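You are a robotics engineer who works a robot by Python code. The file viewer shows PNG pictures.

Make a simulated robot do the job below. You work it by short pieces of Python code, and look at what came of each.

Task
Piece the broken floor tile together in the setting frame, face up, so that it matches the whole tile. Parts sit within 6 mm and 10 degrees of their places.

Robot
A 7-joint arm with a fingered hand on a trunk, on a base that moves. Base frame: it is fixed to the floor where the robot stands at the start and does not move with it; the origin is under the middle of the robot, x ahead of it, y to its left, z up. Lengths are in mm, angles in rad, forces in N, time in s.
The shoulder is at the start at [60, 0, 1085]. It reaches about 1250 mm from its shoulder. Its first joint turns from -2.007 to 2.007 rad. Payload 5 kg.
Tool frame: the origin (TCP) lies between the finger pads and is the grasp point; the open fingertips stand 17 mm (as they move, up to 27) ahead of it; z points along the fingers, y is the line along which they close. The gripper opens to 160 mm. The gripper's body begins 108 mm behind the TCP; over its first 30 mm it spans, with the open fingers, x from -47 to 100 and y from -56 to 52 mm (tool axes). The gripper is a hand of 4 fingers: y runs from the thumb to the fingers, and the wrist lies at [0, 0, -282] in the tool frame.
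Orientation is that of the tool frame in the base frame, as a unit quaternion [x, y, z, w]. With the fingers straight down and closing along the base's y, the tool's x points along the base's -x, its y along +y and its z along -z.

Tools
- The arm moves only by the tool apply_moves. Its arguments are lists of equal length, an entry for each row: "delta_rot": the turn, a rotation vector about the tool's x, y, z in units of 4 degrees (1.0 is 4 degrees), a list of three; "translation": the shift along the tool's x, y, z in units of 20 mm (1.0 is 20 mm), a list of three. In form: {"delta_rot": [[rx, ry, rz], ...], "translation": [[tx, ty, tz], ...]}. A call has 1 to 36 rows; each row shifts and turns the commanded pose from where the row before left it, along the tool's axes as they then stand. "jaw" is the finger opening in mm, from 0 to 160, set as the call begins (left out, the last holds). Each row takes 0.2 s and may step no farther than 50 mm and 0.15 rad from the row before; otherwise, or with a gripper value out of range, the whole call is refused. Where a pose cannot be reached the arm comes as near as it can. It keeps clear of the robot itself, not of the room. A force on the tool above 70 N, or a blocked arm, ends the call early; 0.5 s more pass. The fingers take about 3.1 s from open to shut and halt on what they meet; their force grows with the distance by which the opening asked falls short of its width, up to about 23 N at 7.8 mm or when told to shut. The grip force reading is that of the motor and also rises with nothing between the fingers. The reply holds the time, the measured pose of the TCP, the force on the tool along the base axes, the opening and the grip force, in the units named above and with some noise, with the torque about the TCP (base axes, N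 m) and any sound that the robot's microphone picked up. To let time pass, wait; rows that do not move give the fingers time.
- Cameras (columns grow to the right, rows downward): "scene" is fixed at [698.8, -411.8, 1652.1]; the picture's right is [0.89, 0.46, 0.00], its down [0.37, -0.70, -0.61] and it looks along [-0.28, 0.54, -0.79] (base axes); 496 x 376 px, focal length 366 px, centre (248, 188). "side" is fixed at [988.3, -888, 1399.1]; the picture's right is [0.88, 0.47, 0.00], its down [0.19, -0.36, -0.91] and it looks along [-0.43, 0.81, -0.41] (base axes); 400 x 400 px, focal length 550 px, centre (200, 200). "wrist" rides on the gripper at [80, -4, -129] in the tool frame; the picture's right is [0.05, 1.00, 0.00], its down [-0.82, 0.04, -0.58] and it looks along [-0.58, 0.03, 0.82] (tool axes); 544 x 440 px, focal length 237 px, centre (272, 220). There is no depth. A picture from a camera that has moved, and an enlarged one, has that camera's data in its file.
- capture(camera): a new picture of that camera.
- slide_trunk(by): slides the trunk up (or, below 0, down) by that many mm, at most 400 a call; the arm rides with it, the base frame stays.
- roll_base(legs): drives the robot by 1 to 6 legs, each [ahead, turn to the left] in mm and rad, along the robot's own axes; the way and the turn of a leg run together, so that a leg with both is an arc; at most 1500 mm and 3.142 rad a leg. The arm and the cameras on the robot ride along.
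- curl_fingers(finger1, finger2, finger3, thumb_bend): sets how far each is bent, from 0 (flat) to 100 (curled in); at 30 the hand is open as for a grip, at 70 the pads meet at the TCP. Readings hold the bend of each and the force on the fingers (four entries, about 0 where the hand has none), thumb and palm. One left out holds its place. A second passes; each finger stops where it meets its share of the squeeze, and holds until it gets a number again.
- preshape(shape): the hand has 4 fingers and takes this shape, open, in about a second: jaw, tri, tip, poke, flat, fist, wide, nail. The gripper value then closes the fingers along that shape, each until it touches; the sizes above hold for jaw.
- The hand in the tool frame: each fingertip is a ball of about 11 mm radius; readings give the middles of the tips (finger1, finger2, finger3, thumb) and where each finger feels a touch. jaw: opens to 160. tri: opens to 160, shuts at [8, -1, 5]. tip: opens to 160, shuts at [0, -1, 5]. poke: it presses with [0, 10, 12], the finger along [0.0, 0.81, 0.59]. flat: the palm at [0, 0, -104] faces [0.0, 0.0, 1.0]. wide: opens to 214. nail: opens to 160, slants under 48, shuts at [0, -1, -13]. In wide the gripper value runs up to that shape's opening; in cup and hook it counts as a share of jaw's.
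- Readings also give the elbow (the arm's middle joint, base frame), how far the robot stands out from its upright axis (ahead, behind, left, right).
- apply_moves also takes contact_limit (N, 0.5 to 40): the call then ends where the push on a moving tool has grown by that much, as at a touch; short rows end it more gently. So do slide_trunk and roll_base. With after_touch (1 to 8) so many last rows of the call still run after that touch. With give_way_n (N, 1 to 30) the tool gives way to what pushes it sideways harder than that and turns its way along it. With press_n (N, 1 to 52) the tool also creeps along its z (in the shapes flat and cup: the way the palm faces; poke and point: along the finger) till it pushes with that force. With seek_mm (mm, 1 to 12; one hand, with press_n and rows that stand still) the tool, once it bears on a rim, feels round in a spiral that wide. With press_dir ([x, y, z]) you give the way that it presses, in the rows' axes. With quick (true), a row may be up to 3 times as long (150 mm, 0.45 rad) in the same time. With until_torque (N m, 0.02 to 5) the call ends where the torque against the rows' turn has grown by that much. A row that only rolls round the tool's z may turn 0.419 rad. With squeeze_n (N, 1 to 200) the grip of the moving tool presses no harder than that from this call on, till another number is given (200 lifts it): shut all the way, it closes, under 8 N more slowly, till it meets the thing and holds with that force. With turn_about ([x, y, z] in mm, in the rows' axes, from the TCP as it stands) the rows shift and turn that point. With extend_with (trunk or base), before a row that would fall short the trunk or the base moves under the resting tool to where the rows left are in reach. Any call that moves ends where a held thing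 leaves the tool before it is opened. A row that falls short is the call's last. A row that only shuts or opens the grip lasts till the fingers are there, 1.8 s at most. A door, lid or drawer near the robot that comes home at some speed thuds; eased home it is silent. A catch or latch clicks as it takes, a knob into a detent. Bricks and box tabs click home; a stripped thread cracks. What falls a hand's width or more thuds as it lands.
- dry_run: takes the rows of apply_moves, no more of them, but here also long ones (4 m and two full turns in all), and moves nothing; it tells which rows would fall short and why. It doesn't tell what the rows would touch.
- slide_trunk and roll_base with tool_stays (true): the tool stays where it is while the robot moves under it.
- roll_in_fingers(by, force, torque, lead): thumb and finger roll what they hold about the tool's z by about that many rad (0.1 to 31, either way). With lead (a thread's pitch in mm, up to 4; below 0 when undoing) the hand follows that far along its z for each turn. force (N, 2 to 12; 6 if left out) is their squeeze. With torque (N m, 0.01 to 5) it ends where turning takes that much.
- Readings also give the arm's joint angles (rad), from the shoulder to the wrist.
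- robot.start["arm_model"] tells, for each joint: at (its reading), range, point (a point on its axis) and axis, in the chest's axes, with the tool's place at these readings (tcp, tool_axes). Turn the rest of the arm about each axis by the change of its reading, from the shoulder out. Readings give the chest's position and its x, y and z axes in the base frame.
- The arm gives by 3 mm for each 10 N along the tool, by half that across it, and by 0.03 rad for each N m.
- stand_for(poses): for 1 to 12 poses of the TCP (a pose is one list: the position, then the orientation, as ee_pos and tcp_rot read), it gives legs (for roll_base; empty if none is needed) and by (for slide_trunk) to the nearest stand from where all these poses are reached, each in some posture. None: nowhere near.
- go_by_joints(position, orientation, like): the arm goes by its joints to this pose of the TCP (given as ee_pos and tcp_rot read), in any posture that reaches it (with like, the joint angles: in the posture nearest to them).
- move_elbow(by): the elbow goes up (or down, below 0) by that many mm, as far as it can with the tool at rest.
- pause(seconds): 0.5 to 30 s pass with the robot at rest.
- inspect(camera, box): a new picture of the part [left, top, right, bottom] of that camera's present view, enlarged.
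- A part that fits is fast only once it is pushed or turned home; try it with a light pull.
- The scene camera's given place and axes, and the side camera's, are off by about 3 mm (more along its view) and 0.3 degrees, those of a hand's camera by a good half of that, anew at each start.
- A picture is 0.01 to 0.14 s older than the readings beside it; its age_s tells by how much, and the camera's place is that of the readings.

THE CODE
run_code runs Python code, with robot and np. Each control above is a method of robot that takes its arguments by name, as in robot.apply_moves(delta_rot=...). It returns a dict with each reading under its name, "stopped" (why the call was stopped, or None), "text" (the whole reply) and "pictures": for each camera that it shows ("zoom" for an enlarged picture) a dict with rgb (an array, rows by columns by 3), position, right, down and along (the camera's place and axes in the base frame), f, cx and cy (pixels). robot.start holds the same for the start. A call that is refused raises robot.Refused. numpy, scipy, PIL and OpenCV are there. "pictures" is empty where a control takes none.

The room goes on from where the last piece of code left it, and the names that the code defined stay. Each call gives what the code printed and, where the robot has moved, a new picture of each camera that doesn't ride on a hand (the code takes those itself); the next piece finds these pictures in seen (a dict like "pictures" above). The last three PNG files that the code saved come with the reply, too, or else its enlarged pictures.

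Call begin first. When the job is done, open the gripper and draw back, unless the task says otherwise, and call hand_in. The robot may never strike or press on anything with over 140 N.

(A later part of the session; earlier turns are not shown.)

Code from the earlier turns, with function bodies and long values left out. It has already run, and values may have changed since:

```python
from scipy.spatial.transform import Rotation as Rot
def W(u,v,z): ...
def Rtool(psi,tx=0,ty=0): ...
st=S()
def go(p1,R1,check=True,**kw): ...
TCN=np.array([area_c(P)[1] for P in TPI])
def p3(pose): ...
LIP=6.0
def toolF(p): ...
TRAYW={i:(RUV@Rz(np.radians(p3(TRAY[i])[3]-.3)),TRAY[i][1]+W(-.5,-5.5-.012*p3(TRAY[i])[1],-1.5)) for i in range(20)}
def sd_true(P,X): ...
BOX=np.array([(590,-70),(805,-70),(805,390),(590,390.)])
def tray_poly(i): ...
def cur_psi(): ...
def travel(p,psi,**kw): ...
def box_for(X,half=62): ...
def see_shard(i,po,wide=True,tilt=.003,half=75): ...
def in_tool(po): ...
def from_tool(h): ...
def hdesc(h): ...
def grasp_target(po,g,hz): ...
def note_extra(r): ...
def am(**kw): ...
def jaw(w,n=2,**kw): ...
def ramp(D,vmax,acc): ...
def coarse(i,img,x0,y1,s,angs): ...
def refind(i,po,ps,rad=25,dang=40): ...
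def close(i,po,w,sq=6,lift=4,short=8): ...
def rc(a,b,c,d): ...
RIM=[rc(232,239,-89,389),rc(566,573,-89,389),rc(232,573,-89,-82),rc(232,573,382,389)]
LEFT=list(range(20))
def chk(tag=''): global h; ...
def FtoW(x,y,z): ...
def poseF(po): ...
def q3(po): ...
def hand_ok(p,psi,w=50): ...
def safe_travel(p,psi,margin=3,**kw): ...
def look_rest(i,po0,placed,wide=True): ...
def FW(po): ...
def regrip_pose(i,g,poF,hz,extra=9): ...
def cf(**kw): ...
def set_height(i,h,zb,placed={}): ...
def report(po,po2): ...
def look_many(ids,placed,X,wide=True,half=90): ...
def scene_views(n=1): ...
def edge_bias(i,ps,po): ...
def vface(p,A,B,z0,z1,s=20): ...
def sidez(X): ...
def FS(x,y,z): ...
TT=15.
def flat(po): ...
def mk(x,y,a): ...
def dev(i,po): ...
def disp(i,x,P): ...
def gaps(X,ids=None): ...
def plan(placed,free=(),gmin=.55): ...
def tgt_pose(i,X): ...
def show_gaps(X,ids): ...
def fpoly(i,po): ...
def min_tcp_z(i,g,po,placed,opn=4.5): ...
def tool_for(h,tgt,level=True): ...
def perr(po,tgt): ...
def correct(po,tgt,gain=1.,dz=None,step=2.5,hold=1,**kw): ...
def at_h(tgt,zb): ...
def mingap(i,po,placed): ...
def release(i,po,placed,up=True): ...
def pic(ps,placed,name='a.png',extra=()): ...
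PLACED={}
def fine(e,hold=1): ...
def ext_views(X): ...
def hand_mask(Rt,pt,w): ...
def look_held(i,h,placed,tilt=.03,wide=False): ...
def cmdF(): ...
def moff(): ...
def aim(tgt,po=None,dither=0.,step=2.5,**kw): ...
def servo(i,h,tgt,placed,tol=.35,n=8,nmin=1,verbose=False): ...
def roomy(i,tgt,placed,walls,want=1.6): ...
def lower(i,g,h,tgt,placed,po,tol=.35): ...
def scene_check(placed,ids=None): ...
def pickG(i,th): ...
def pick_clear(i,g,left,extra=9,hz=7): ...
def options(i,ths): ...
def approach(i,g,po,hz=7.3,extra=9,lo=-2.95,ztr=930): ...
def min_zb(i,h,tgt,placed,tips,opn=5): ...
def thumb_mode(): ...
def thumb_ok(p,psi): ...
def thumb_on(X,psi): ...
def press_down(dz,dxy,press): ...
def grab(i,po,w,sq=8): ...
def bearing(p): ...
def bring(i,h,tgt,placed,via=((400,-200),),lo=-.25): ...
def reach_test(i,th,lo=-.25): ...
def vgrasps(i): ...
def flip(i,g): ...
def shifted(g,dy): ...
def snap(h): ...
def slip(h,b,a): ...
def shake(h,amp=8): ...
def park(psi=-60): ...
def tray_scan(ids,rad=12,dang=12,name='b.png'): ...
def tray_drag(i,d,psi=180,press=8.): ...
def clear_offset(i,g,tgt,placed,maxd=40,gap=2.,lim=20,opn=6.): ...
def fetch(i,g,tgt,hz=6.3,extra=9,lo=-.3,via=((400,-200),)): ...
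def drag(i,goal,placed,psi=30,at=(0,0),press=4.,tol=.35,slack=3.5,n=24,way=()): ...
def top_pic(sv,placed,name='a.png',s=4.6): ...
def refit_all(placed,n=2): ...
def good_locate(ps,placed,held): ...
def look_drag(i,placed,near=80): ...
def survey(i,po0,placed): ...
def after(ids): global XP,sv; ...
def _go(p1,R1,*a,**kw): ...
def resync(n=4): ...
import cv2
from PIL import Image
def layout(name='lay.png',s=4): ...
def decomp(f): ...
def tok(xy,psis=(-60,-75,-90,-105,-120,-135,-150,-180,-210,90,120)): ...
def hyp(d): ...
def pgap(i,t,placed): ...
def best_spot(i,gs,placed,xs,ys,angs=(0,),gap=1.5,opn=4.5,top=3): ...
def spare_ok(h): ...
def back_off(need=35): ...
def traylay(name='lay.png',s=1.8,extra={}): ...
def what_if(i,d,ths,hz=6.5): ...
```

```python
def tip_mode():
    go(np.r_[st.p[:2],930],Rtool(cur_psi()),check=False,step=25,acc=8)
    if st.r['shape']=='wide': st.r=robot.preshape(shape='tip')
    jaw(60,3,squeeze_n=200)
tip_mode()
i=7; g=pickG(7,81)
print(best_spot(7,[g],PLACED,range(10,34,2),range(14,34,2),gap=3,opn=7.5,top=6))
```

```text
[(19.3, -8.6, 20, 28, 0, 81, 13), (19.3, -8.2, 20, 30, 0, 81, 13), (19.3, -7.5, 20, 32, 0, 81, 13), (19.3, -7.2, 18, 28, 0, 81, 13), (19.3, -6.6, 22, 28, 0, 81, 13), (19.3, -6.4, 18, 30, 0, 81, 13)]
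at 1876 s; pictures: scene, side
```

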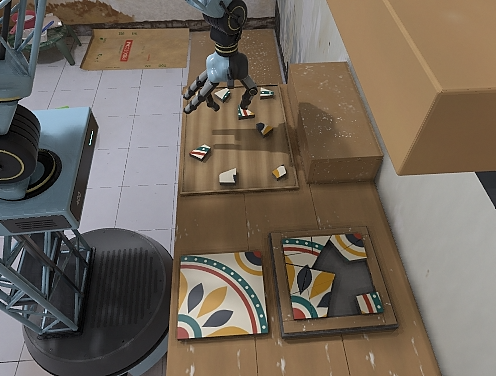

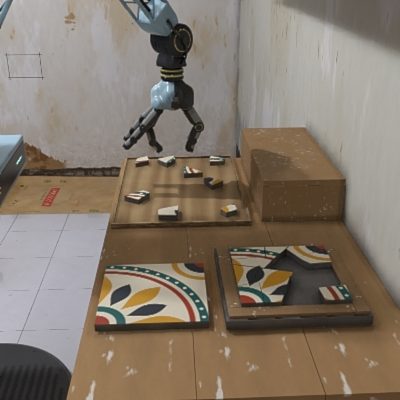

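```python
tgt=mk(TCN[7][0]+20,TCN[7][1]+28,0)
po,h,ps=fetch(i,g,tgt,hz=6.3,extra=9)
```

```text
refind 7 0.96 [-0.1 -0.7  0.5 -0.3] 296
ready 7 at [ 1.18 -3.52  6.49] tilt(x,y) [-0.12 -0.06] yaw 9.24 293 err [-0.05  0.35 -0.19] [0.1, 0.1, 0.0, 0.0, 0.0, 0.0]
 held at [ 1.57 -1.82  6.22] tilt(x,y) [ 0.06 -0.13] yaw 9.29 [0.1, 4.6, 0.1, 0.1, 4.8, 0.0] [0.0, 58.0, 8.0, 59.0] 59.8
 lifted at [ 1.5  -1.78  6.36] tilt(x,y) [ 0.05 -0.28] yaw 9.30 269 [0.0, 4.5, 0.1, 0.0, 4.5, 0.0]
 slip in shake 0.01 [0.1, 4.6, 0.1, 0.1, 4.5, 0.0]
  zb 18.2 err [0.01 0.46] rot [ 0.08 -0.15 -0.32] tries 4 gap 9.00 | at [ 1.33 -1.74  6.78] tilt(x,y) [ 0.17 -0.46] yaw 9.32 n 256 ext [160, 126] dz -0.4 (48, 9, 1122)
at 1904 s; pictures: scene, side, 5056_zoom.png, 5057_zoom.png, 5058_zoom.png
```

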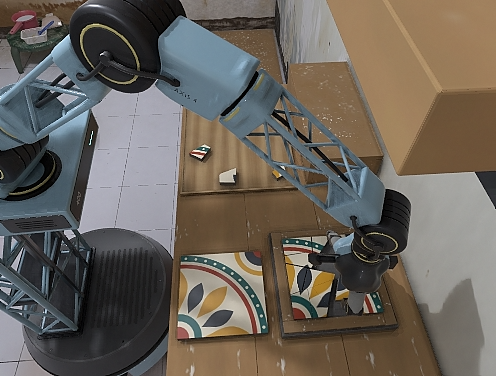

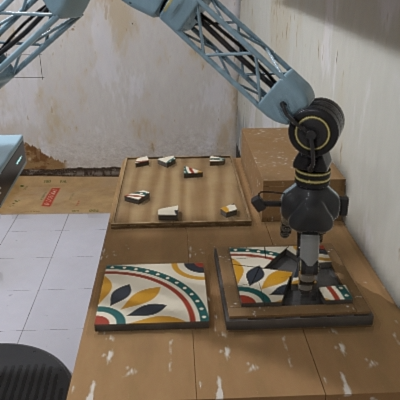

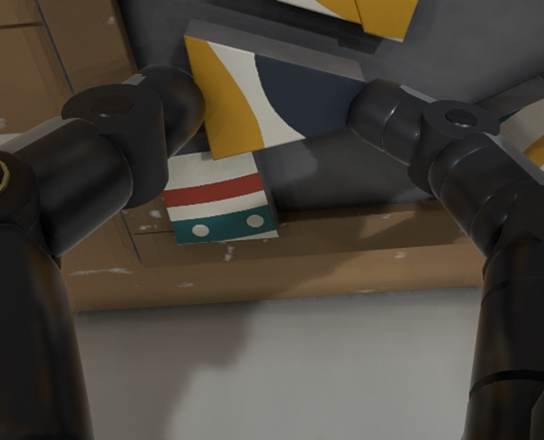

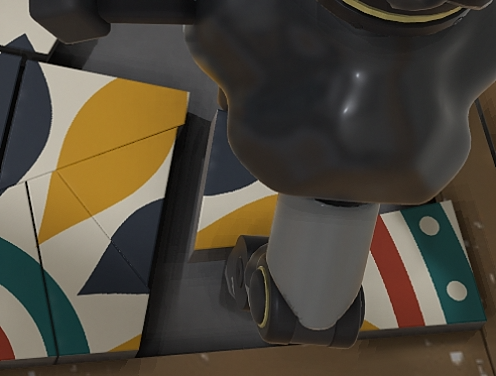

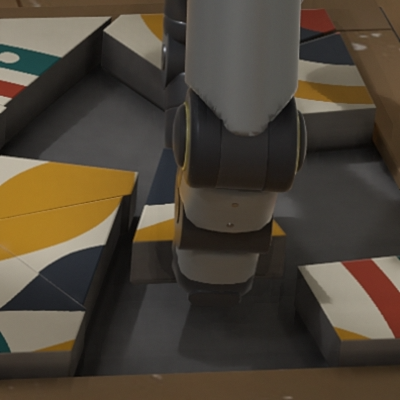

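```python
spare_ok(h)
po,h,ps=lower(i,g,h,tgt,PLACED,po,tol=1.0)
ps=release(i,po,PLACED)
print(dev(i,PLACED[i]))
print(tok(PLACED[i][1][:2]),tok(TCN[i]+[1,3]))
assert abs(st.p6[1][2]-15)<.8 if isinstance(st.p6,tuple) else True
```

```text
Traceback (most recent call last):
  File "code130", line 1, in <module>
    spare_ok(h)
    ~~~~~~~~^^^
  File "code124", line 2, in spare_ok
    tips=np.array(st.r['fingertips']); v=(TT+h[1][2]-tips[[0,2],2]-11).min(); assert v>18,v
                                                                                     ^^^^
AssertionError: 17.679982509488298
at 1904 s; pictures: none, as the robot has not moved
```

```python
print(st.r['fingertips'])
def spare_ok(h):
    tips=np.array(st.r['fingertips']); v=(TT+h[1][2]-tips[[0,2],2]-11).min(); print('  spare',round(v,1)); assert v>16.5,v
po,h,ps=lower(i,g,h,tgt,PLACED,po,tol=1.0)
ps=release(i,po,PLACED)
print(dev(i,PLACED[i]),st.p6)
print(tok(PLACED[i][1][:2]),tok(TCN[i]+[1,3]))
```

```text
[[30.5, 126.5, -16.0], [0.5, 34.9, 5.9], [-29.5, 116.2, -6.9], [0.1, -33.9, 4.0]]
  release height 0.0 stages [16.5 12.   7.5  3.   1.1]
  zb 16.3 err [0.31 0.06] rot [-0.34  0.18  0.13] tries 5 gap 9.00 | at [ 1.48 -1.8   6.66] tilt(x,y) [-0.09  0.02] yaw 9.35 n 257 ext [159, 132] dz -0.39 (39, 9, 1123)
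  zb 12.1 err [-0.34  0.08] rot [-0.17  0.03  0.21] tries 0 gap 9.00 | at [ 1.5  -1.75  6.57] tilt(x,y) [ 0.01 -0.19] yaw 9.30 n 260 ext [158, 130] dz -0.38 (43, 9, 1099)
  zb 7.5 err [-0.18  0.12] rot [-0.41  0.13 -0.04] tries 3 gap 9.00 | at [ 1.52 -1.79  6.53] tilt(x,y) [-0.04  0.03] yaw 9.48 n 267 ext [156, 125] dz -0.31 (41, 9, 1071)
  zb 3.5 err [-0.66  0.12] rot [-0.23  0.11  0.16] tries 0 gap 9.00 | at [ 1.46 -1.78  6.64] tilt(x,y) [-0.06 -0.17] yaw 9.35 n 268 ext [146, 125] dz -0.42 (35, 9, 1039)
  zb 0.8 err [-0.05 -0.83] rot [-0.47  0.19  0.11] tries 0 gap 9.00 | at [ 1.53 -1.85  6.6 ] tilt(x,y) [-0.07  0.09] yaw 9.40 n 267 ext [116, 125] dz -0.37 (34, 8, 1001)
  zb 0.4 err [-0.24 -0.8 ] rot [-0.27  0.08  0.16] tries 0 gap 9.00 | at [ 1.49 -1.78  6.6 ] tilt(x,y) [-0.01 -0.14] yaw 9.34 n 267 ext [125, 125] dz -0.37 (28, 8, 997)
  still touching [0.0, 0.0, 1.7, 0.0, 0.0, 0.0] [None, None, [-29.7, 108.3, 7.7], None]
  rests: z 15.0 tilt [-0.1 -0.1] moved [0.05 0.   0.  ] n 648 652 (77, 12, 1385)
7 dev [20.29 28.8 ] -0.16 | -1:30.1/29.9 14:11.5/11.5 9:9.9/10.0
[20.28864075 28.80128587 -0.00278207] (array([[ 0.99999519,  0.00261289, -0.00167393],
       [-0.00261465,  0.99999603, -0.00104979],
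       [ 0.00167118,  0.00105416,  0.99999805]]), array([119.41845346,  50.57982292,  15.02568617]))
{-60: 29, -75: 47, -90: 72, -105: 103, -120: 137, -135: 160, -150: 158, -180: 157, -210: 158, 90: 105, 120: 134} {-60: 48, -75: 66, -90: 91, -105: 122, -120: 157, -135: 179, -150: 178, -180: 176, -210: 178, 90: 130, 120: 166}
at 1918 s; pictures: scene, side, 5164_zoom.png, 5165_zoom.png, 5166_zoom.png
```

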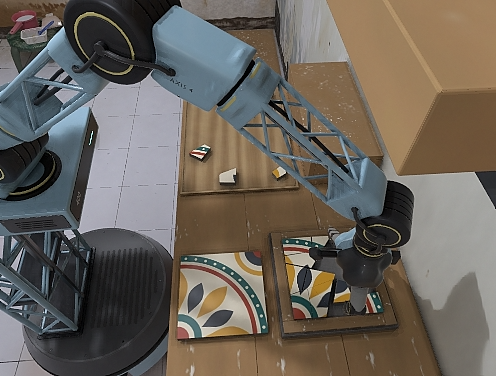

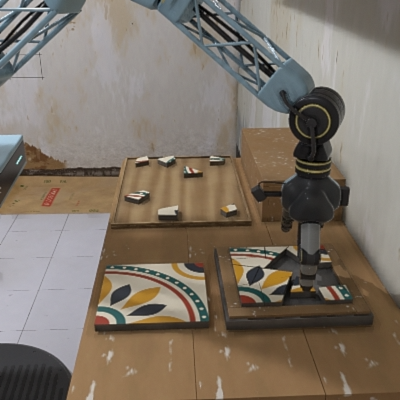

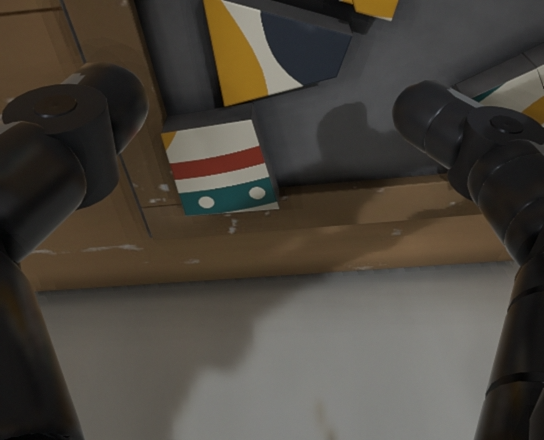

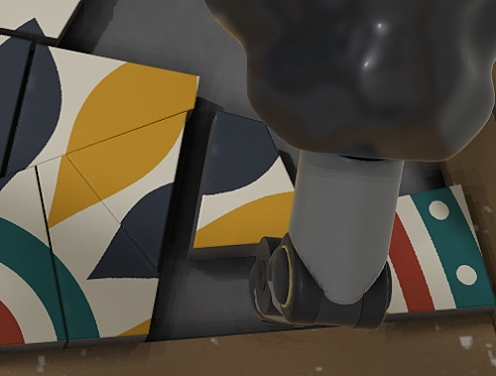

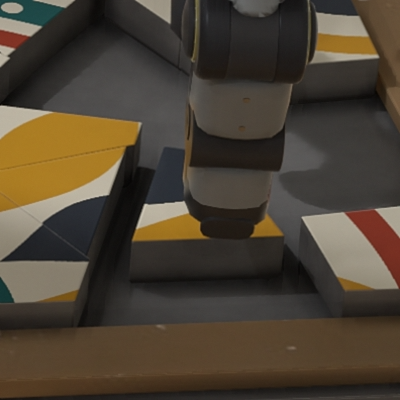

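```python
ps=drag(7,TCN[7]+[-2.0,-0.8],PLACED,psi=90,way=[TCN[7]+[3,2]])
after([19,17,12])
for k in PLACED: print(k,np.round(dev(k,PLACED[k]),2))
```

```text
drag 7: steps 12 left [-0.26 -0.45] lag [-4.7 -3. ] F 3.8 n 410
  rests: z 15.0 tilt [ 0.1 -0.1] moved [0.07 0.04 0.05] n 698 698 (0, 16, 2007)
7 dev [-1.67 -0.31] 1.84 | -1:0.1/1.6 14:2.4/1.2 9:1.6/0.9
  resync [-0.5 -2.  -0.3] [ 0.   -0.18  0.09]
19 dev [-1.22 -0.42] 0.13 | -1:0.8/0.8 17:2.2/1.7 5:3.3/3.5 7:0.8/2.2
17 dev [ 0.6  -0.18] -0.57 | 6:0.7/1.1 14:3.9/4.1 11:1.8/2.0 19:2.2/1.7 7:2.8/2.1 12:1.0/0.9 5:2.0/1.9
12 dev [ 0.28 -0.36] -0.44 | -1:1.0/0.9 6:1.0/1.3 1:2.1/2.3 17:1.0/0.9 5:2.0/1.7
9 [-1.42 -1.03 -0.  ]
4 [-1.12 -0.98 -0.  ]
2 [-1.14 -1.12  0.  ]
14 [-3.18 -1.8  -0.  ]
11 [-0.7  -2.03  0.  ]
15 [-1.03  0.64  0.01]
18 [-1.04  0.61  0.01]
10 [-3.11  1.14  0.  ]
8 [-1.89  0.93 -0.02]
16 [0.48 1.17 0.  ]
13 [-0.01  1.12 -0.03]
5 [ 1.06 -0.94 -0.  ]
7 [-1.62 -0.28  0.03]
at 1959 s; pictures: scene, side, top.png
```

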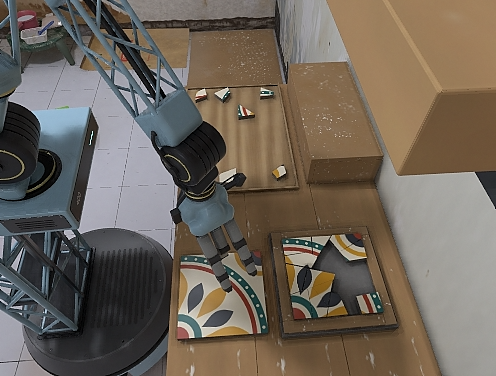

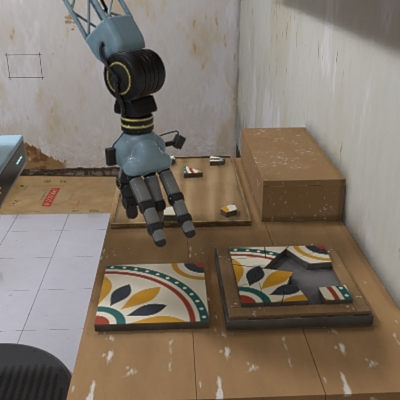

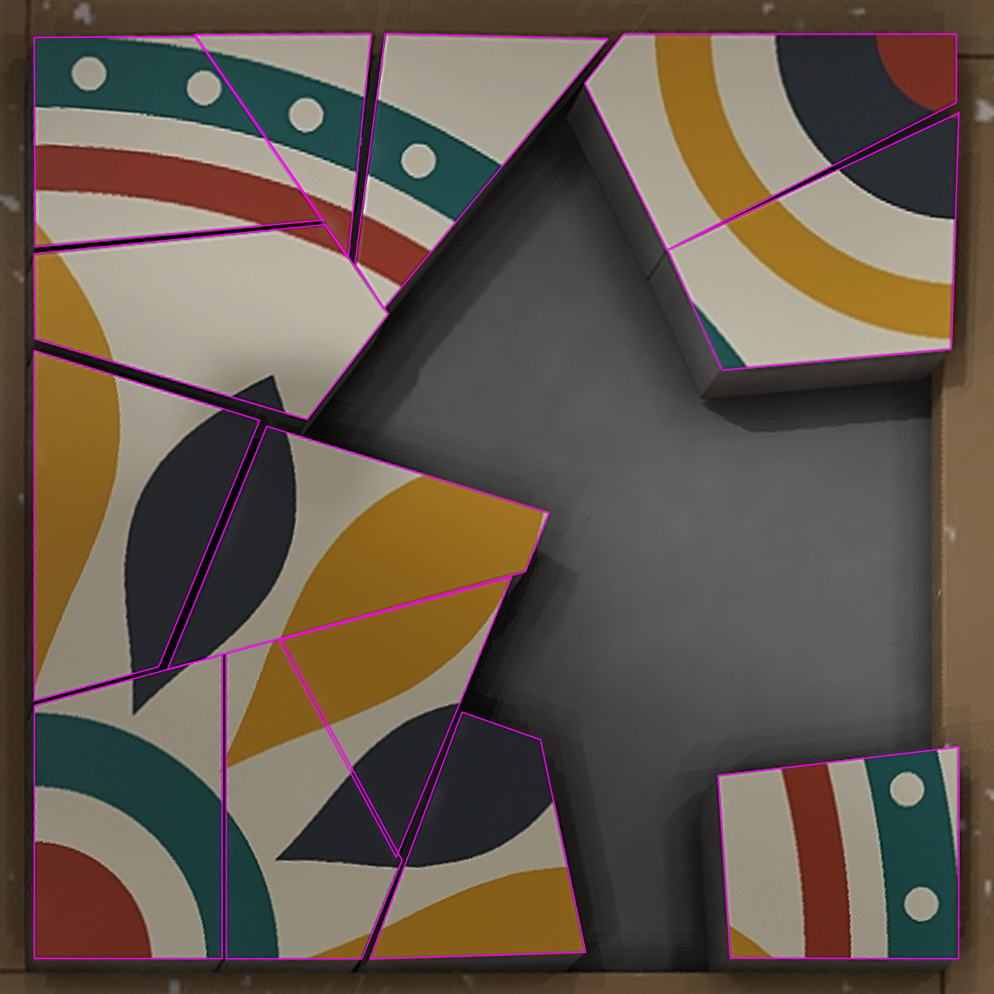

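```python
i=19; g=pickG(19,186); print(np.degrees(g['th']),g['ang'],g['w'],pick_clear(i,g,LEFT,hz=6.5))
S=best_spot(19,[g],PLACED,range(-2,14,2),range(34,54,2),gap=3,opn=7.5,top=60)
print([s for s in S if s[0]<20.5][:30])
```

```text
186.0 4.972276456149439 29.178747961730082 [99.0, 10.2, 18.4]
[(19.3, -5.7, 12, 46, 0, 186, 5), (19.3, -3.7, 12, 44, 0, 186, 5), (19.9, -7.7, 12, 48, 0, 186, 5), (20.2, -4.0, 10, 44, 0, 186, 5)]
at 1959 s; pictures: none, as the robot has not moved
```

```python
tgt=mk(TCN[19][0]+12,TCN[19][1]+47,0)
po,h,ps=fetch(i,g,tgt,hz=6.5,extra=9)
spare_ok(h)
```

```text
refind 19 0.86 [-2.4 -3.6  3.7  0.3] 221
ready 19 at [-0.33  1.11  6.27] tilt(x,y) [-0.13 -0.09] yaw -95.74 221 err [0.02 0.36 0.23] [0.0, 0.0, 0.1, 0.0, 0.1, 0.0]
 held at [-0.44  2.94  6.34] tilt(x,y) [-0.2   0.74] yaw -95.95 [0.1, 4.5, 0.1, 0.1, 5.1, 0.1] [9.0, 63.0, 0.0, 66.0] 65.1
 lifted at [-0.41  3.06  6.43] tilt(x,y) [-0.17  1.35] yaw -95.96 177 [0.1, 4.6, 0.1, 0.0, 4.6, 0.1]
 slip in shake 0.01 [0.1, 4.6, 0.0, 0.0, 4.6, 0.0]
Traceback (most recent call last):
  File "code134", line 2, in <module>
    po,h,ps=fetch(i,g,tgt,hz=6.5,extra=9)
            ~~~~~^^^^^^^^^^^^^^^^^^^^^^^^
  File "code91", line 10, in fetch
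    return bring(i,h,tgt,PLACED,lo=lo,via=via)
RuntimeError: hand too near box/wall 1.9 at 0.21
at 1977 s; pictures: scene, side, 5329_zoom.png, 5334_zoom.png, 5336_zoom.png
```

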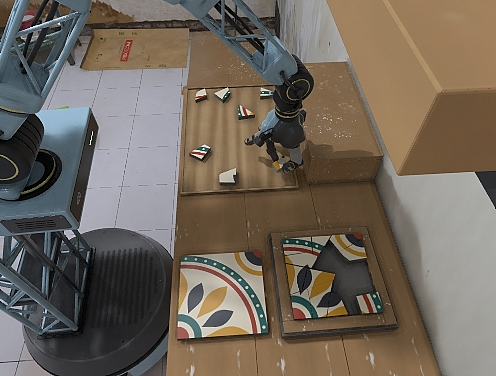

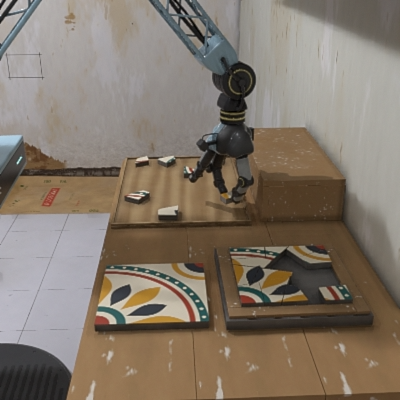

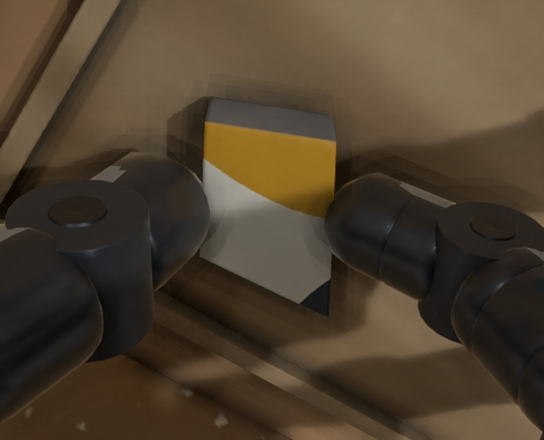

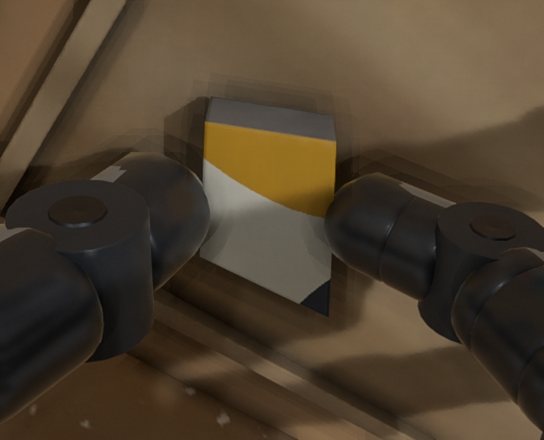

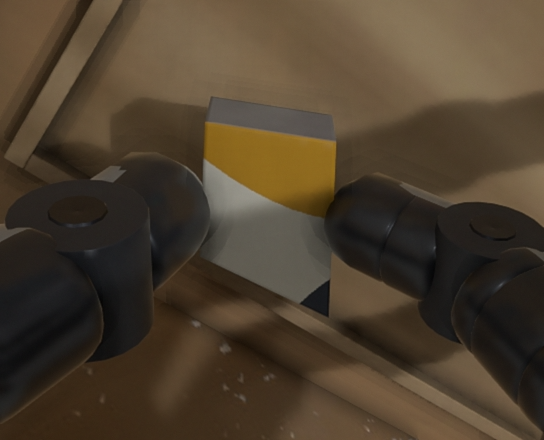

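```python
h=st.h
po,h,ps=bring(i,h,tgt,PLACED,lo=-.3,via=((420,-120,0),(400,-200)))
spare_ok(h)
```

```text
zb 19.5 err [0.37 0.02] rot [-0.13  0.16 -0.16] tries 3 gap 1.61 | at [-0.7   3.12  6.76] tilt(x,y) [-0.17  1.39] yaw -95.97 n 183 ext [83, 140] dz 0.13 (39, 16, 1365)
  spare 17.0
at 2007 s; pictures: scene, side, 5376_zoom.png, 5377_zoom.png, 5378_zoom.png
```

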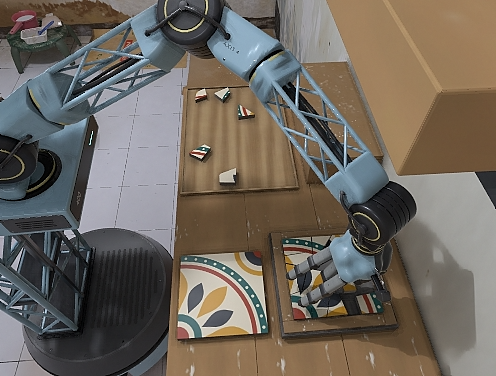

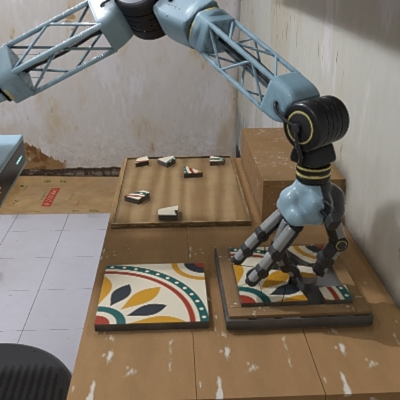

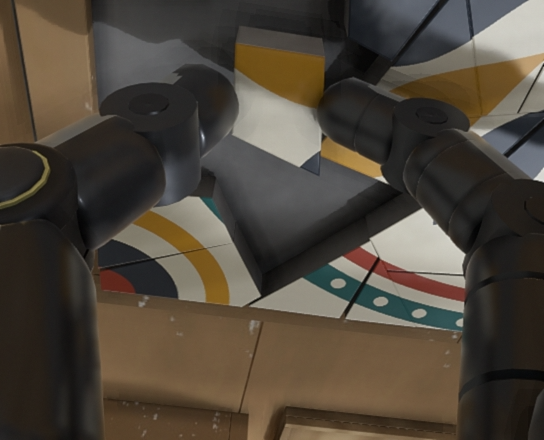

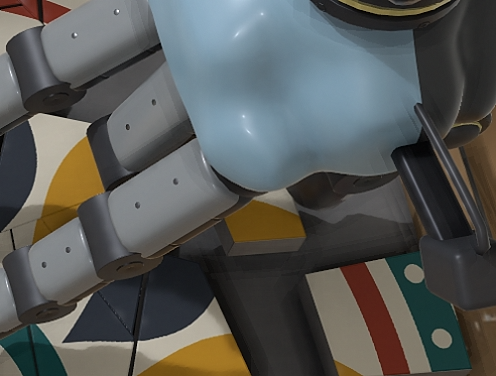

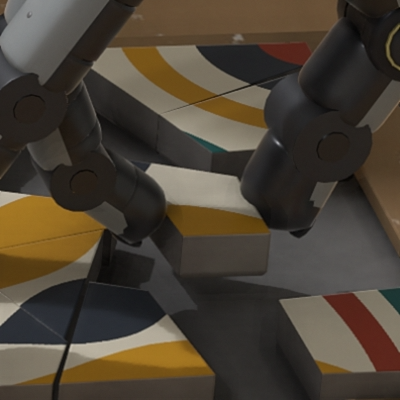

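```python
print(dev(i,po),pgap(i,flat(po),PLACED),st.r['fingertips'])
decomp(roomy); decomp(min_zb); decomp(mingap)
```

```text
[-2.71372451 45.9650896  -0.00152055] 0.6962659600069274 [[30.4, 113.9, -6.2], [0.0, 24.8, 5.1], [-30.8, 125.9, -15.8], [0.1, -22.8, 4.7]]
roomy (i, tgt, placed, walls, want=1.6) make_cell:i make_cell:walls make_cell:want make_cell:X make_cell:x0 
41: placed .items call0 get_iter k p map:0 get_iter for_iter:to L3 unpack_sequence:2 =>('k', 'p') k i compare_op:bool(!=) iftrue:to L2 jump_backward:to L1 k dev ('k', 'p') call2 map_add:2 jump_backward:to L1 end_for pop_top =>p =>k =>X dev i tgt call2 =>x0 
42: X i walls want x0 tuple:5 <code object f at 0x7f5411418c30, file "<string>", line 42> make_function set_function_attribute:closure =>f 
45: opt .least_squares f x0 list:0 (1, 1, 0.02) list_extend:1 ('x_scale',) call3 .x =>x mk list:0 TCN i [] x None 2 slice + list_extend:1 x 2 [] list_append:1 call6 call0 return_value 
None: pop_top 
41: =>p =>k reraise:0
min_zb (i, h, tgt, placed, tips, opn=5) 
4: tgt 0 [] h 0 [] .T @ =>Rt np .r_ tgt 1 [] None 2 slice TT tuple:2 [] ('Rt', 'h') 1 [] @ - =>('pt', 'tips') 1 [] 1 [] =>('yf', 'tips') 3 [] 1 [] =>yt list:0 =>sp 
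5: 0 opn tuple:2 get_iter for_iter:to L2 =>o 
6: ('yf', 'o') + =>('f', 'yt') o - =>t 
7: sp 0 f 6 11 tuple:4 0 f 8 + -2 11 tuple:4 3 f 1.5 - 14.8 4 tuple:4 -3 f 1.5 - 14.8 4 tuple:4 0 f 5 + 12 4 tuple:4 0 t 4.4 13 tuple:4 4 t 3.5 - 15.2 4 tuple:4 -4 t 3.5 - 15.2 4 tuple:4 0 t 8 - 8 6 tuple:4 list:9 += =>sp jump_backward:to L1 
5: end_for pop_top 
8: np .array sp call1 =>('sp', 'sp') None None slice:2 None 3 slice:2 tuple:2 [] Rt .T @ pt + =>C max 0 sp None None slice:2 3 tuple:2 [] C None None slice:2 2 tuple:2 [] - .max call0 call2 =>z 
9: LIPS get_iter P list:0 get_iter for_iter:to L4 =>P P LIP tuple:2 list_append:2 jump_backward:to L3 end_for pop_top =>P placed .items call0 get_iter k p list:0 get_iter for_iter:to L7 unpack_sequence:2 =>k =>p k i compare_op:bool(!=) iftrue:to L6 jump_backward:to L5 fpoly k p call2 TT tuple:2 list_append:2 jump_backward:to L5 end_for pop_top =>p =>k + get_iter for_iter:to L14 unpack_sequence:2 =>P =>ht 
10: zip ('C', 'sp') None None slice:2 3 tuple:2 [] call2 get_iter for_iter:to L13 unpack_sequence:2 =>c =>r 
11: sd_poly P c None 2 slice call2 0 compare_op:bool(<) iffalse:to L10 0 jump_forward:to L11 closest P c None 2 slice call2 1 [] =>d 
12: d r 0.7 + compare_op:bool(<) iftrue:to L12 jump_backward:to L9 max z ht c 2 [] - np .sqrt max 0 r 0.7 + 2 ** d d * - call2 call1 + 0.7 - call2 =>z jump_backward:to L9 
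10: end_for pop_top jump_backward:to L8 
9: end_for pop_top 
13: z 0 compare_op:bool(>) iffalse:to L15 z 1.1 + return_value 0.0 return_value 
None: pop_top 
9: =>P reraise:0 
None: pop_top 
9: =>p =>k reraise:0
mingap (i, po, placed) 
36: placed .items call0 get_iter k p map:0 get_iter for_iter:to L2 unpack_sequence:2 =>('k', 'p') k dev ('k', 'p') call2 map_add:2 jump_backward:to L1 end_for pop_top =>X =>k =>p dev ('i', 'po') call2 ('X', 'i') =>None gaps ('X', 'i') list:1 call2 =>G_ min G_ get_iter g_ list:0 get_iter for_iter:to L4 =>g_ min g_ 2 [] call1 list_append:2 jump_backward:to L3 end_for pop_top =>g_ 9 list:1 + call1 return_value 
None: pop_top 
36: =>p =>k reraise:0 
None: pop_top 
36: =>g_ reraise:0
at 2007 s; pictures: none, as the robot has not moved
```

```python
def spare_zb(i,h,tgt,placed,margin=4.6):
    Rt=tgt[0]@h[0].T; pt=np.r_[tgt[1][:2],TT]-Rt@h[1]; z=0
    for k in (0,2):
        c=Rt@np.array(st.r['fingertips'][k])+pt
        near=any(sd_true(fpoly(j,p),c[None,:2]).min()<14 for j,p in placed.items() if j!=i)
        z=max(z,(TT if near else LIP)+11+margin-c[2])
    return z
def lower_at(i,h,tgt,placed,tol=.8,zs=(12,7),opn=5,zmin=0.):
    zf=max(min_zb(i,h,tgt,placed,st.r['fingertips'],opn),spare_zb(i,h,tgt,placed),zmin); ze=max(zf,1.1)
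    print('  release height',round(zf,1))
    po,h,ps=servo(i,h,at_h(tgt,TT+2.5),placed,tol=tol,nmin=2)
    for z in [z for z in zs if z>ze+1.5]+[ze]:
        h0=h; aim(at_h(tgt,z),step=1.5,contact_limit=6)
        po,h,ps=servo(i,h,at_h(tgt,z),placed,tol=max(tol,.8),nmin=1)
        if np.linalg.norm(h[1]-h0[1])>1.3 or Rot.from_matrix(h[0]@h0[0].T).magnitude()>.04: raise RuntimeError('shard moved in the fingers')
    if zf<1.1:
        go(st.p-[0,0,po[1][2]-TT+.3],st.R,check=False,hold=1); po,h,ps=servo(i,h,at_h(tgt,0),placed,n=1)
    return po,h,ps
decomp(servo); decomp(aim)
po,h,ps=servo(i,h,at_h(tgt,TT+4),PLACED,tol=.8,n=5,nmin=2)
print(dev(i,po),min_zb(i,h,tgt,PLACED,st.r['fingertips']),spare_zb(i,h,tgt,PLACED))
```

```text
servo (i, h, tgt, placed, tol=0.35, n=8, nmin=1, verbose=False) 
33: range n call1 get_iter for_iter:to L8 =>k 
34: look_held ('i', 'h') placed call3 unpack_sequence:5 =>('po', 'h') =>('ps', 'inf') =>li perr ('po', 'tgt') call2 unpack_sequence:2 =>('e', 'w') st .off po 1 [] cmdF call0 - list:1 + -8 None slice st =>off ('po', 'h') ps tuple:3 st =>last 
35: verbose to_bool iffalse:to L2 print     e .round 2 call1 np .degrees w call1 .round 2 call1 call3 pop_top 
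36: ('k', 'nmin') 1 - compare_op:bool(>=) iffalse:to L3 np .linalg .norm e None 2 slice call1 tol compare_op:bool(<) iffalse:to L3 abs e 2 [] call1 0.55 compare_op:bool(<) iffalse:to L3 abs w 2 [] call1 0.005 compare_op:bool(<) iffalse:to L3 np .abs w None 2 slice call1 .max call0 0.014 compare_op:bool(<) iftrue:to L4 ('k', 'n') 1 - compare_op:bool(==) iffalse:to L5 pop_top jump_forward:to L9 
37: aim ('tgt', 'po') k to_bool iffalse:to L6 0.12 jump_forward:to L7 0 call3 pop_top jump_backward:to L1 
33: end_for pop_top 
38: print   zb  po 1 [] 2 [] TT - .1f format_with_spec  err  e None 2 slice .round 2 call1 format_simple  rot  np .degrees w call1 .round 2 call1 format_simple  tries  k format_simple  gap  mingap ('i', 'po') placed call3 .2f format_with_spec  |  hdesc h call1 format_simple  n  inf n [] format_simple  ext  inf ext [] format_simple  dz  inf dz [] format_simple   li n [] format_simple string:20 call1 pop_top 
39: ('po', 'h') ps tuple:3 return_value
aim (tgt, po=None, dither=0.0, step=2.5, **kw) 
26: st .R =>R 
27: po ifnone:to L1 
28: perr ('po', 'tgt') call2 unpack_sequence:2 =>('e', 'w') w list:0 (0.8, 0.8, 0.9) list_extend:1 * np .abs w call1 np .radians list:0 (0.3, 0.3, 0.12) list_extend:1 call1 compare_op:> * =>w Rot .from_rotvec FRW 0 [] w @ call1 .as_matrix call0 R @ =>R 
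29: tgt 1 [] moff call0 - rng_ .normal 0 1 3 call3 ('dither', 'dither') dither 0.7 * list:3 * + =>c 
30: go FtoW c call0 R tuple:2 False step 1 ('check', 'step', 'hold') const_key_map:3 kw dict_merge:1 call1 =>r 
31: r stopped [] to_bool iffalse:to L2 RuntimeError r stopped [] call1 raise_varargs:1 return_const:None
  zb 18.7 err [0.18 0.26] rot [-0.13  0.09  0.01] tries 2 gap -12.97 | at [-0.72  3.08  6.8 ] tilt(x,y) [-0.18  1.43] yaw -95.90 n 183 ext [83, 138] dz 0.36 (42, 17, 1246)
[11.82489826 46.74269836 -0.00022102] 0.0 5.282735099341625
at 2009 s; pictures: scene, side, 5397_zoom.png, 5398_zoom.png, 5399_zoom.png
```

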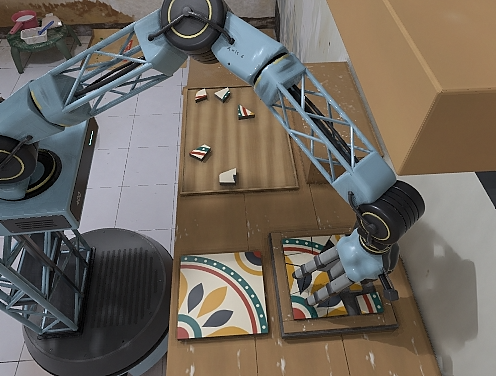

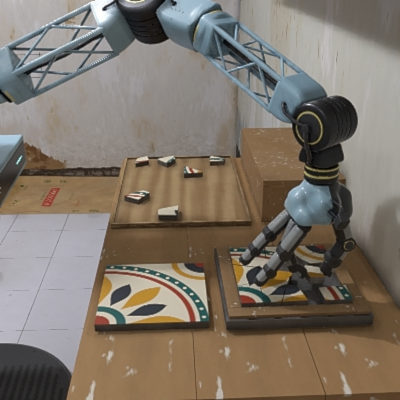

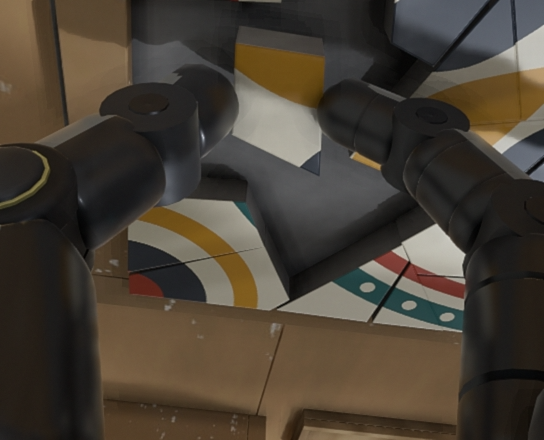

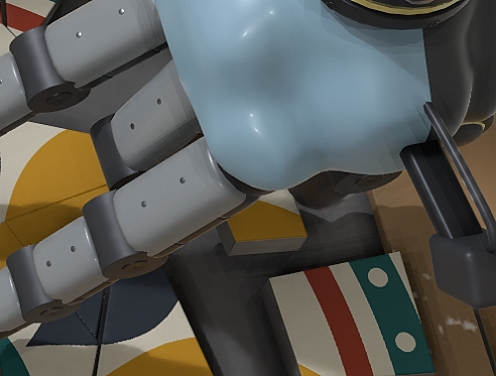

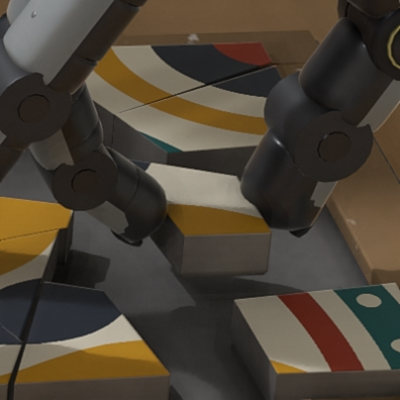

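```python
po,h,ps=lower_at(i,h,tgt,PLACED)
ps=release(i,po,PLACED)
print(dev(i,PLACED[i]))
print(tok(PLACED[i][1][:2]),tok(TCN[i]+[1,3]))
```

```text
release height 5.3
  zb 17.3 err [-0.12  0.08] rot [0.17 0.13 0.12] tries 1 gap -13.24 | at [-0.68  3.12  6.73] tilt(x,y) [0.13 1.44] yaw -96.00 n 184 ext [82, 111] dz 0.4 (42, 17, 1220)
  zb 12.1 err [-0.49  0.28] rot [-0.22  0.1   0.03] tries 0 gap -13.63 | at [-0.69  3.1   6.77] tilt(x,y) [-0.25  1.42] yaw -95.93 n 188 ext [82, 142] dz 0.21 (39, 17, 1206)
  zb 7.0 err [-0.14  0.57] rot [-0.3   0.1   0.02] tries 0 gap -13.26 | at [-0.61  3.07  6.71] tilt(x,y) [-0.33  1.42] yaw -95.90 n 188 ext [54, 142] dz 0.04 (36, 15, 1196)
  zb 5.5 err [-0.41 -0.57] rot [-0.32  0.08  0.01] tries 0 gap -13.62 | at [-0.7   3.09  6.84] tilt(x,y) [-0.36  1.45] yaw -95.89 n 188 ext [82, 142] dz -0.17 (38, 15, 1146)
  rests: z 14.9 tilt [ 0.1 -0.1] moved [-0.1   0.31 -0.5 ] n 573 573 (49, 19, 2038)
19 dev [12.31 47.88] -0.5 | -1:49.2/48.9 5:-13.4/-13.6 7:22.5/24.4
[12.31153341 47.88142669 -0.00878308]
{-60: 4, -75: 22, -90: 47, -105: 78, -120: 113, -135: 135, -150: 134, -180: 133, -210: 134, 90: 86, 120: 108} {-60: 16, -75: 34, -90: 59, -105: 90, -120: 124, -135: 147, -150: 145, -180: 144, -210: 145, 90: 125, 120: 149}
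at 2017 s; pictures: scene, side, 5441_zoom.png, 5442_zoom.png, 5443_zoom.png
```

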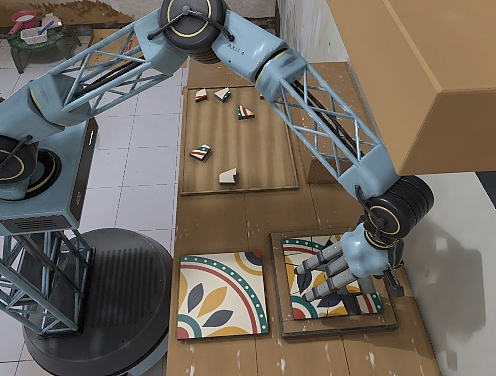

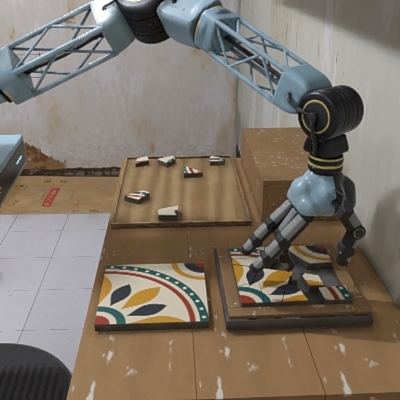

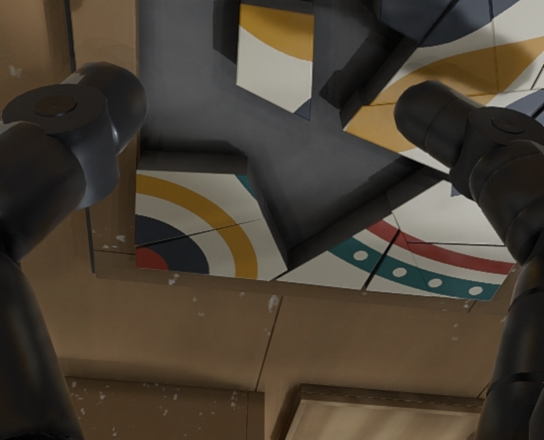

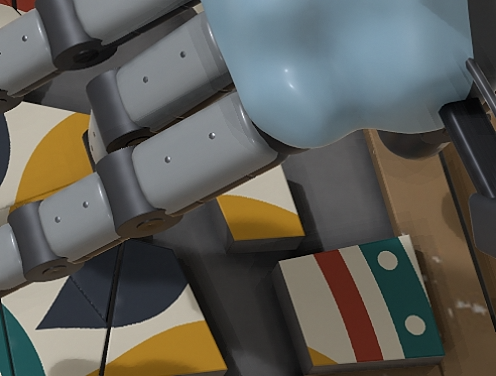

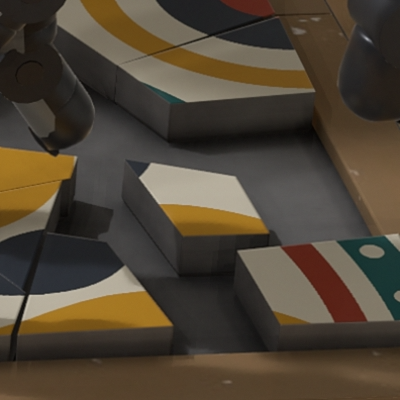

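```python
a=dev(i,PLACED[i])[2]
for y in (48,46,44,42,40,36,30,24,16,8,2):
    b=max((pgap(i,mk(TCN[i][0]+x,TCN[i][1]+y,a),PLACED),x) for x in np.arange(-6,6,.5))
    print(y,np.round(b,1))
```

```text
48 [7.8 5.5]
46 [6.6 3.5]
44 [4.9 1. ]
42 [ 3.3 -1.5]
40 [ 2.8 -3. ]
36 [ 3.4 -4. ]
30 [ 4.2 -4. ]
24 [ 3.6 -3. ]
16 [ 3.1 -2. ]
8 [ 2.6 -1. ]
2 [2. 0.]
at 2017 s; pictures: none, as the robot has not moved
```

```python
back_off()
ps=drag(19,TCN[19]+[0.,-0.8],PLACED,psi=-170,way=[TCN[19]+w for w in ([3,46.5],[-2,42.5],[-3.8,36],[-3.5,26],[-1.5,11])],n=30)
after([17,12,1])
for k in PLACED: print(k,np.round(dev(k,PLACED[k]),2))
```

```text
drag 19: steps 21 left [-0.24  0.11] lag [-2.5 -3.8] F 4.6 n 357
  rests: z 14.9 tilt [-0.1  0. ] moved [-1.87  0.03 -0.1 ] n 528 529 (6, 11, 1955)
19 dev [-1.63 -0.88] 1.28 | -1:0.1/0.7 5:3.3/4.2 7:0.7/1.1
  resync [0.6 2.7 0.3] [-0.08  0.24 -0.  ]
17 dev [ 0.6  -0.33] -0.66 | 6:0.7/1.2 14:3.9/4.2 11:1.9/2.1 19:3.1/2.0 7:2.7/1.9 12:1.0/0.9 5:2.1/2.0
12 dev [ 0.26 -0.45] -0.51 | -1:1.1/0.9 6:1.0/1.3 1:2.2/2.4 17:1.0/0.9 5:2.0/1.6
1 dev [0.22 0.61] 0.01 | -1:1.0/1.0 12:2.2/2.4 6:1.0/1.1 13:2.6/1.0
9 [-1.41 -1.02 -0.  ]
4 [-1.12 -0.99 -0.  ]
2 [-1.14 -1.12  0.  ]
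14 [-3.21 -1.77 -0.  ]
11 [-0.69 -2.04  0.  ]
15 [-1.02  0.63  0.01]
18 [-1.04  0.6   0.01]
10 [-3.11  1.14  0.  ]
8 [-1.89  0.93 -0.02]
16 [0.48 1.16 0.  ]
13 [-0.01  1.12 -0.03]
5 [ 1.09 -0.94 -0.  ]
7 [-1.65 -0.29  0.03]
19 [-1.54 -0.91  0.02]
at 2067 s; pictures: scene, side, top.png
```

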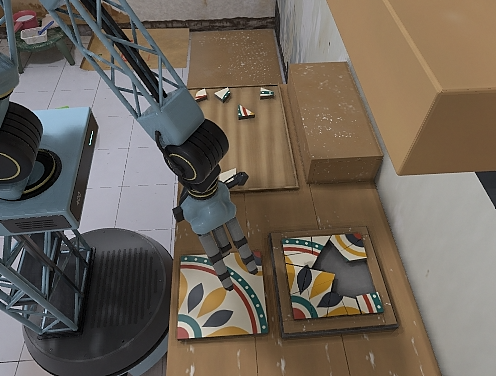

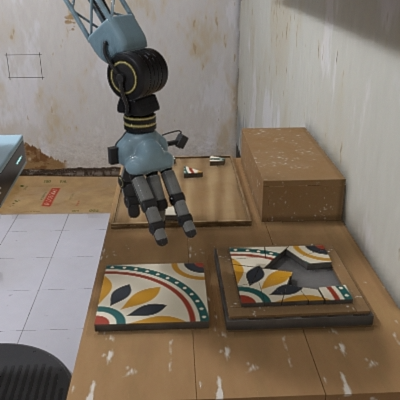

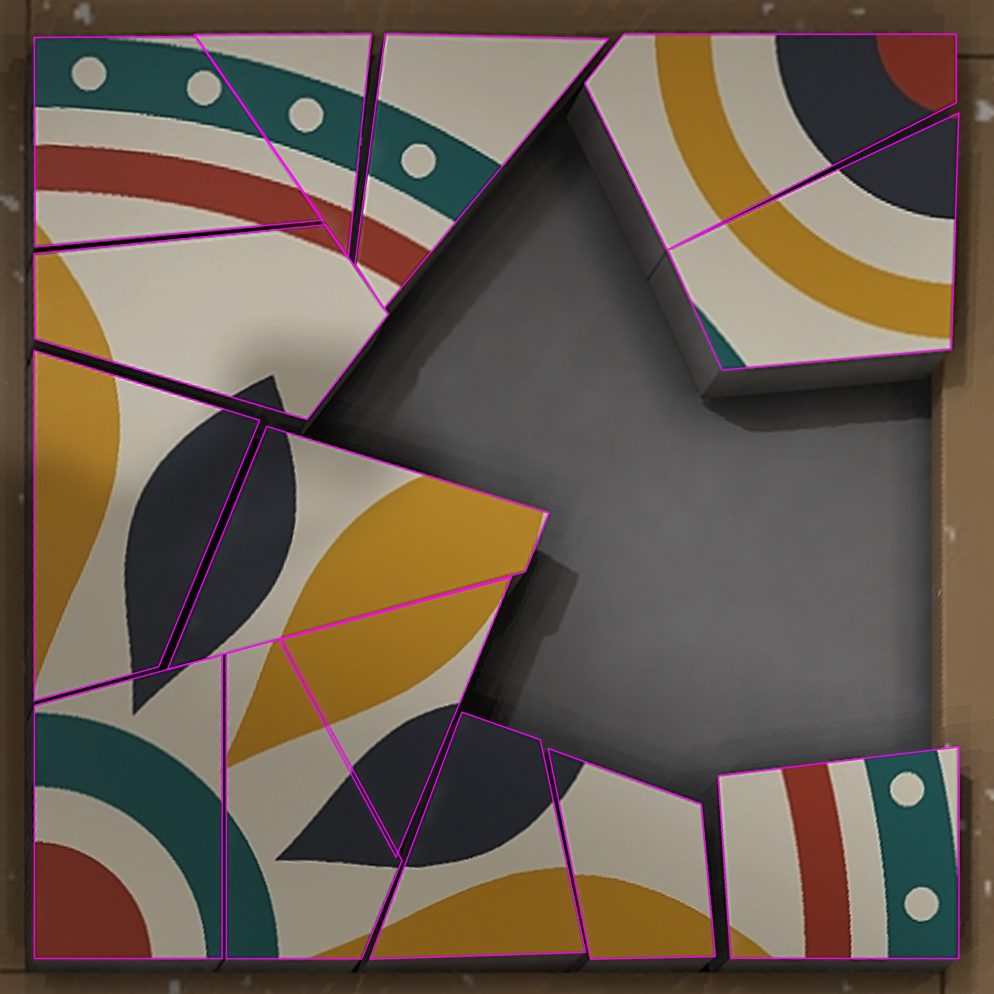

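```python
_roomy0=globals().get('_roomy0',roomy)
def roomy(i,tgt,placed,walls,want=1.6):
    return tgt if np.linalg.norm(dev(i,tgt)[:2])>7 else _roomy0(i,tgt,placed,walls,want)
i=17
S=best_spot(17,[pickG(17,72),pickG(17,252)],PLACED,range(10,30,2),range(18,36,2),gap=3,opn=7,top=200)
print([s for s in S if s[0]<20.5][:40])
for y in (24,20,16,12,8,6,4,2,0,-1,-2):
    b=max((pgap(i,mk(TCN[i][0]+x,TCN[i][1]+y,0),PLACED),x) for x in np.arange(-4,16,.5))
    print(y,np.round(b,1))
print(pick_clear(17,pickG(17,72),LEFT,hz=6.5),pick_clear(17,pickG(17,252),LEFT,hz=6.5))
```

```text
[]
24 [ 6.4 15.5]
20 [ 7.9 15.5]
16 [ 9.4 15.5]
12 [ 6.7 11. ]
8 [3.3 6. ]
6 [1.6 3.5]
4 [0.5 1. ]
2 [1.1 1. ]
0 [1.6 0.5]
-1 [1.3 1. ]
-2 [0.7 1.5]
[66.1, 30.8, 99.0] [65.7, 30.3, 85.5]
at 2067 s; pictures: none, as the robot has not moved
```

```python
print(S[:8])
S=best_spot(17,[pickG(17,t) for t in (72,252,66,246,171,351)],PLACED,range(8,40,2),range(10,36,2),angs=(-2.5,),gap=2.5,opn=6,top=12)
print(S)
for an in (-1.5,-2.5,-3.5):
  print(an,[(y,*np.round(max((pgap(i,mk(TCN[i][0]+x,TCN[i][1]+y,np.radians(an)),PLACED),x) for x in np.arange(-4,12,.5)),1).tolist()) for y in (12,8,6,5,4,3,2,0,-1)])
```

```text
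[(32.0, -10.6, 28, 18, 0, 72, 4), (32.2, -10.8, 26, 18, 0, 72, 4), (32.4, -11.1, 24, 18, 0, 72, 4), (32.6, -11.3, 22, 18, 0, 72, 4), (32.8, -11.5, 20, 18, 0, 72, 4), (33.0, -10.9, 18, 18, 0, 72, 4), (33.0, -7.2, 14, 18, 0, 72, 4), (33.1, -9.1, 16, 18, 0, 72, 4)]
[(21.9, -3.2, 36, 26, -2.5, 351, 14), (22.6, -7.3, 38, 22, -2.5, 351, 14), (22.6, -5.3, 38, 24, -2.5, 351, 14), (22.6, -3.4, 38, 26, -2.5, 351, 14), (22.6, -2.7, 38, 12, -2.5, 351, 14), (23.4, -3.7, 32, 26, -2.5, 171, 13), (23.9, -4.7, 38, 14, -2.5, 351, 14), (24.2, -5.2, 36, 24, -2.5, 351, 14), (24.2, -3.4, 32, 12, -2.5, 171, 13), (24.5, -9.3, 38, 20, -2.5, 351, 14), (24.9, -9.1, 34, 18, -2.5, 171, 13), (24.9, -9.0, 34, 20, -2.5, 171, 13)]
-1.5 [(12, 6.2, 11.0), (8, 2.9, 5.5), (6, 1.2, 3.0), (5, 0.8, 2.0), (4, 1.1, 1.5), (3, 1.4, 1.5), (2, 1.4, 1.0), (0, 2.0, 1.0), (-1, 1.3, 1.5)]
-2.5 [(12, 6.0, 10.5), (8, 2.6, 5.0), (6, 1.2, 2.5), (5, 1.2, 2.0), (4, 1.4, 2.0), (3, 1.6, 1.5), (2, 2.0, 1.5), (0, 1.6, 1.5), (-1, 1.0, 2.5)]
-3.5 [(12, 5.7, 10.5), (8, 2.4, 5.0), (6, 1.2, 2.5), (5, 1.4, 2.5), (4, 1.6, 2.0), (3, 2.0, 2.0), (2, 2.1, 1.5), (0, 1.5, 2.5), (-1, 0.8, 3.0)]
at 2067 s; pictures: none, as the robot has not moved
```

```python
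what_if(17,(10,35),[171,165,177])
tray_drag(17,(10,35),psi=-90)
print(np.round(p3(TRAYW[17]),1)); options(17,[165,168,171,174])
```

```text
17 (10, 35) 171 [53.8, 28.2, 99.0]
17 (10, 35) 165 [56.8, 28.4, 99.0]
17 (10, 35) 177 [51.0, 27.9, 99.0]
refind 17 0.83 [-1.3 -2.9  1.9 -0. ] 260
 pressed [0.0, 0.1, 0.0, 0.0, 7.3, 0.0] [None, None, None, [-0.6, -107.8, 5.0]]
refind 17 0.94 [ 1.1 -1.1  0.2  2.5] 284
[379.5 -11.  822.6 109.8  -0.   -0.1]
17 th165 ang23 com0.2 w42 psi-85 [58.1, 21.9, 99.0] wall 87 tcp z 34.0
17 th168 ang18 com0.3 w42 psi-82 [56.7, 21.9, 99.0] wall 87 tcp z 34.0
17 th171 ang13 com0.3 w42 psi-79 [55.3, 21.8, 99.0] wall 87 tcp z 34.0
17 th174 ang17 com0.4 w42 psi-76 [53.9, 21.8, 99.0] wall 87 tcp z 34.0
at 2088 s; pictures: scene, side, 5652_zoom.png, 5667_zoom.png
```

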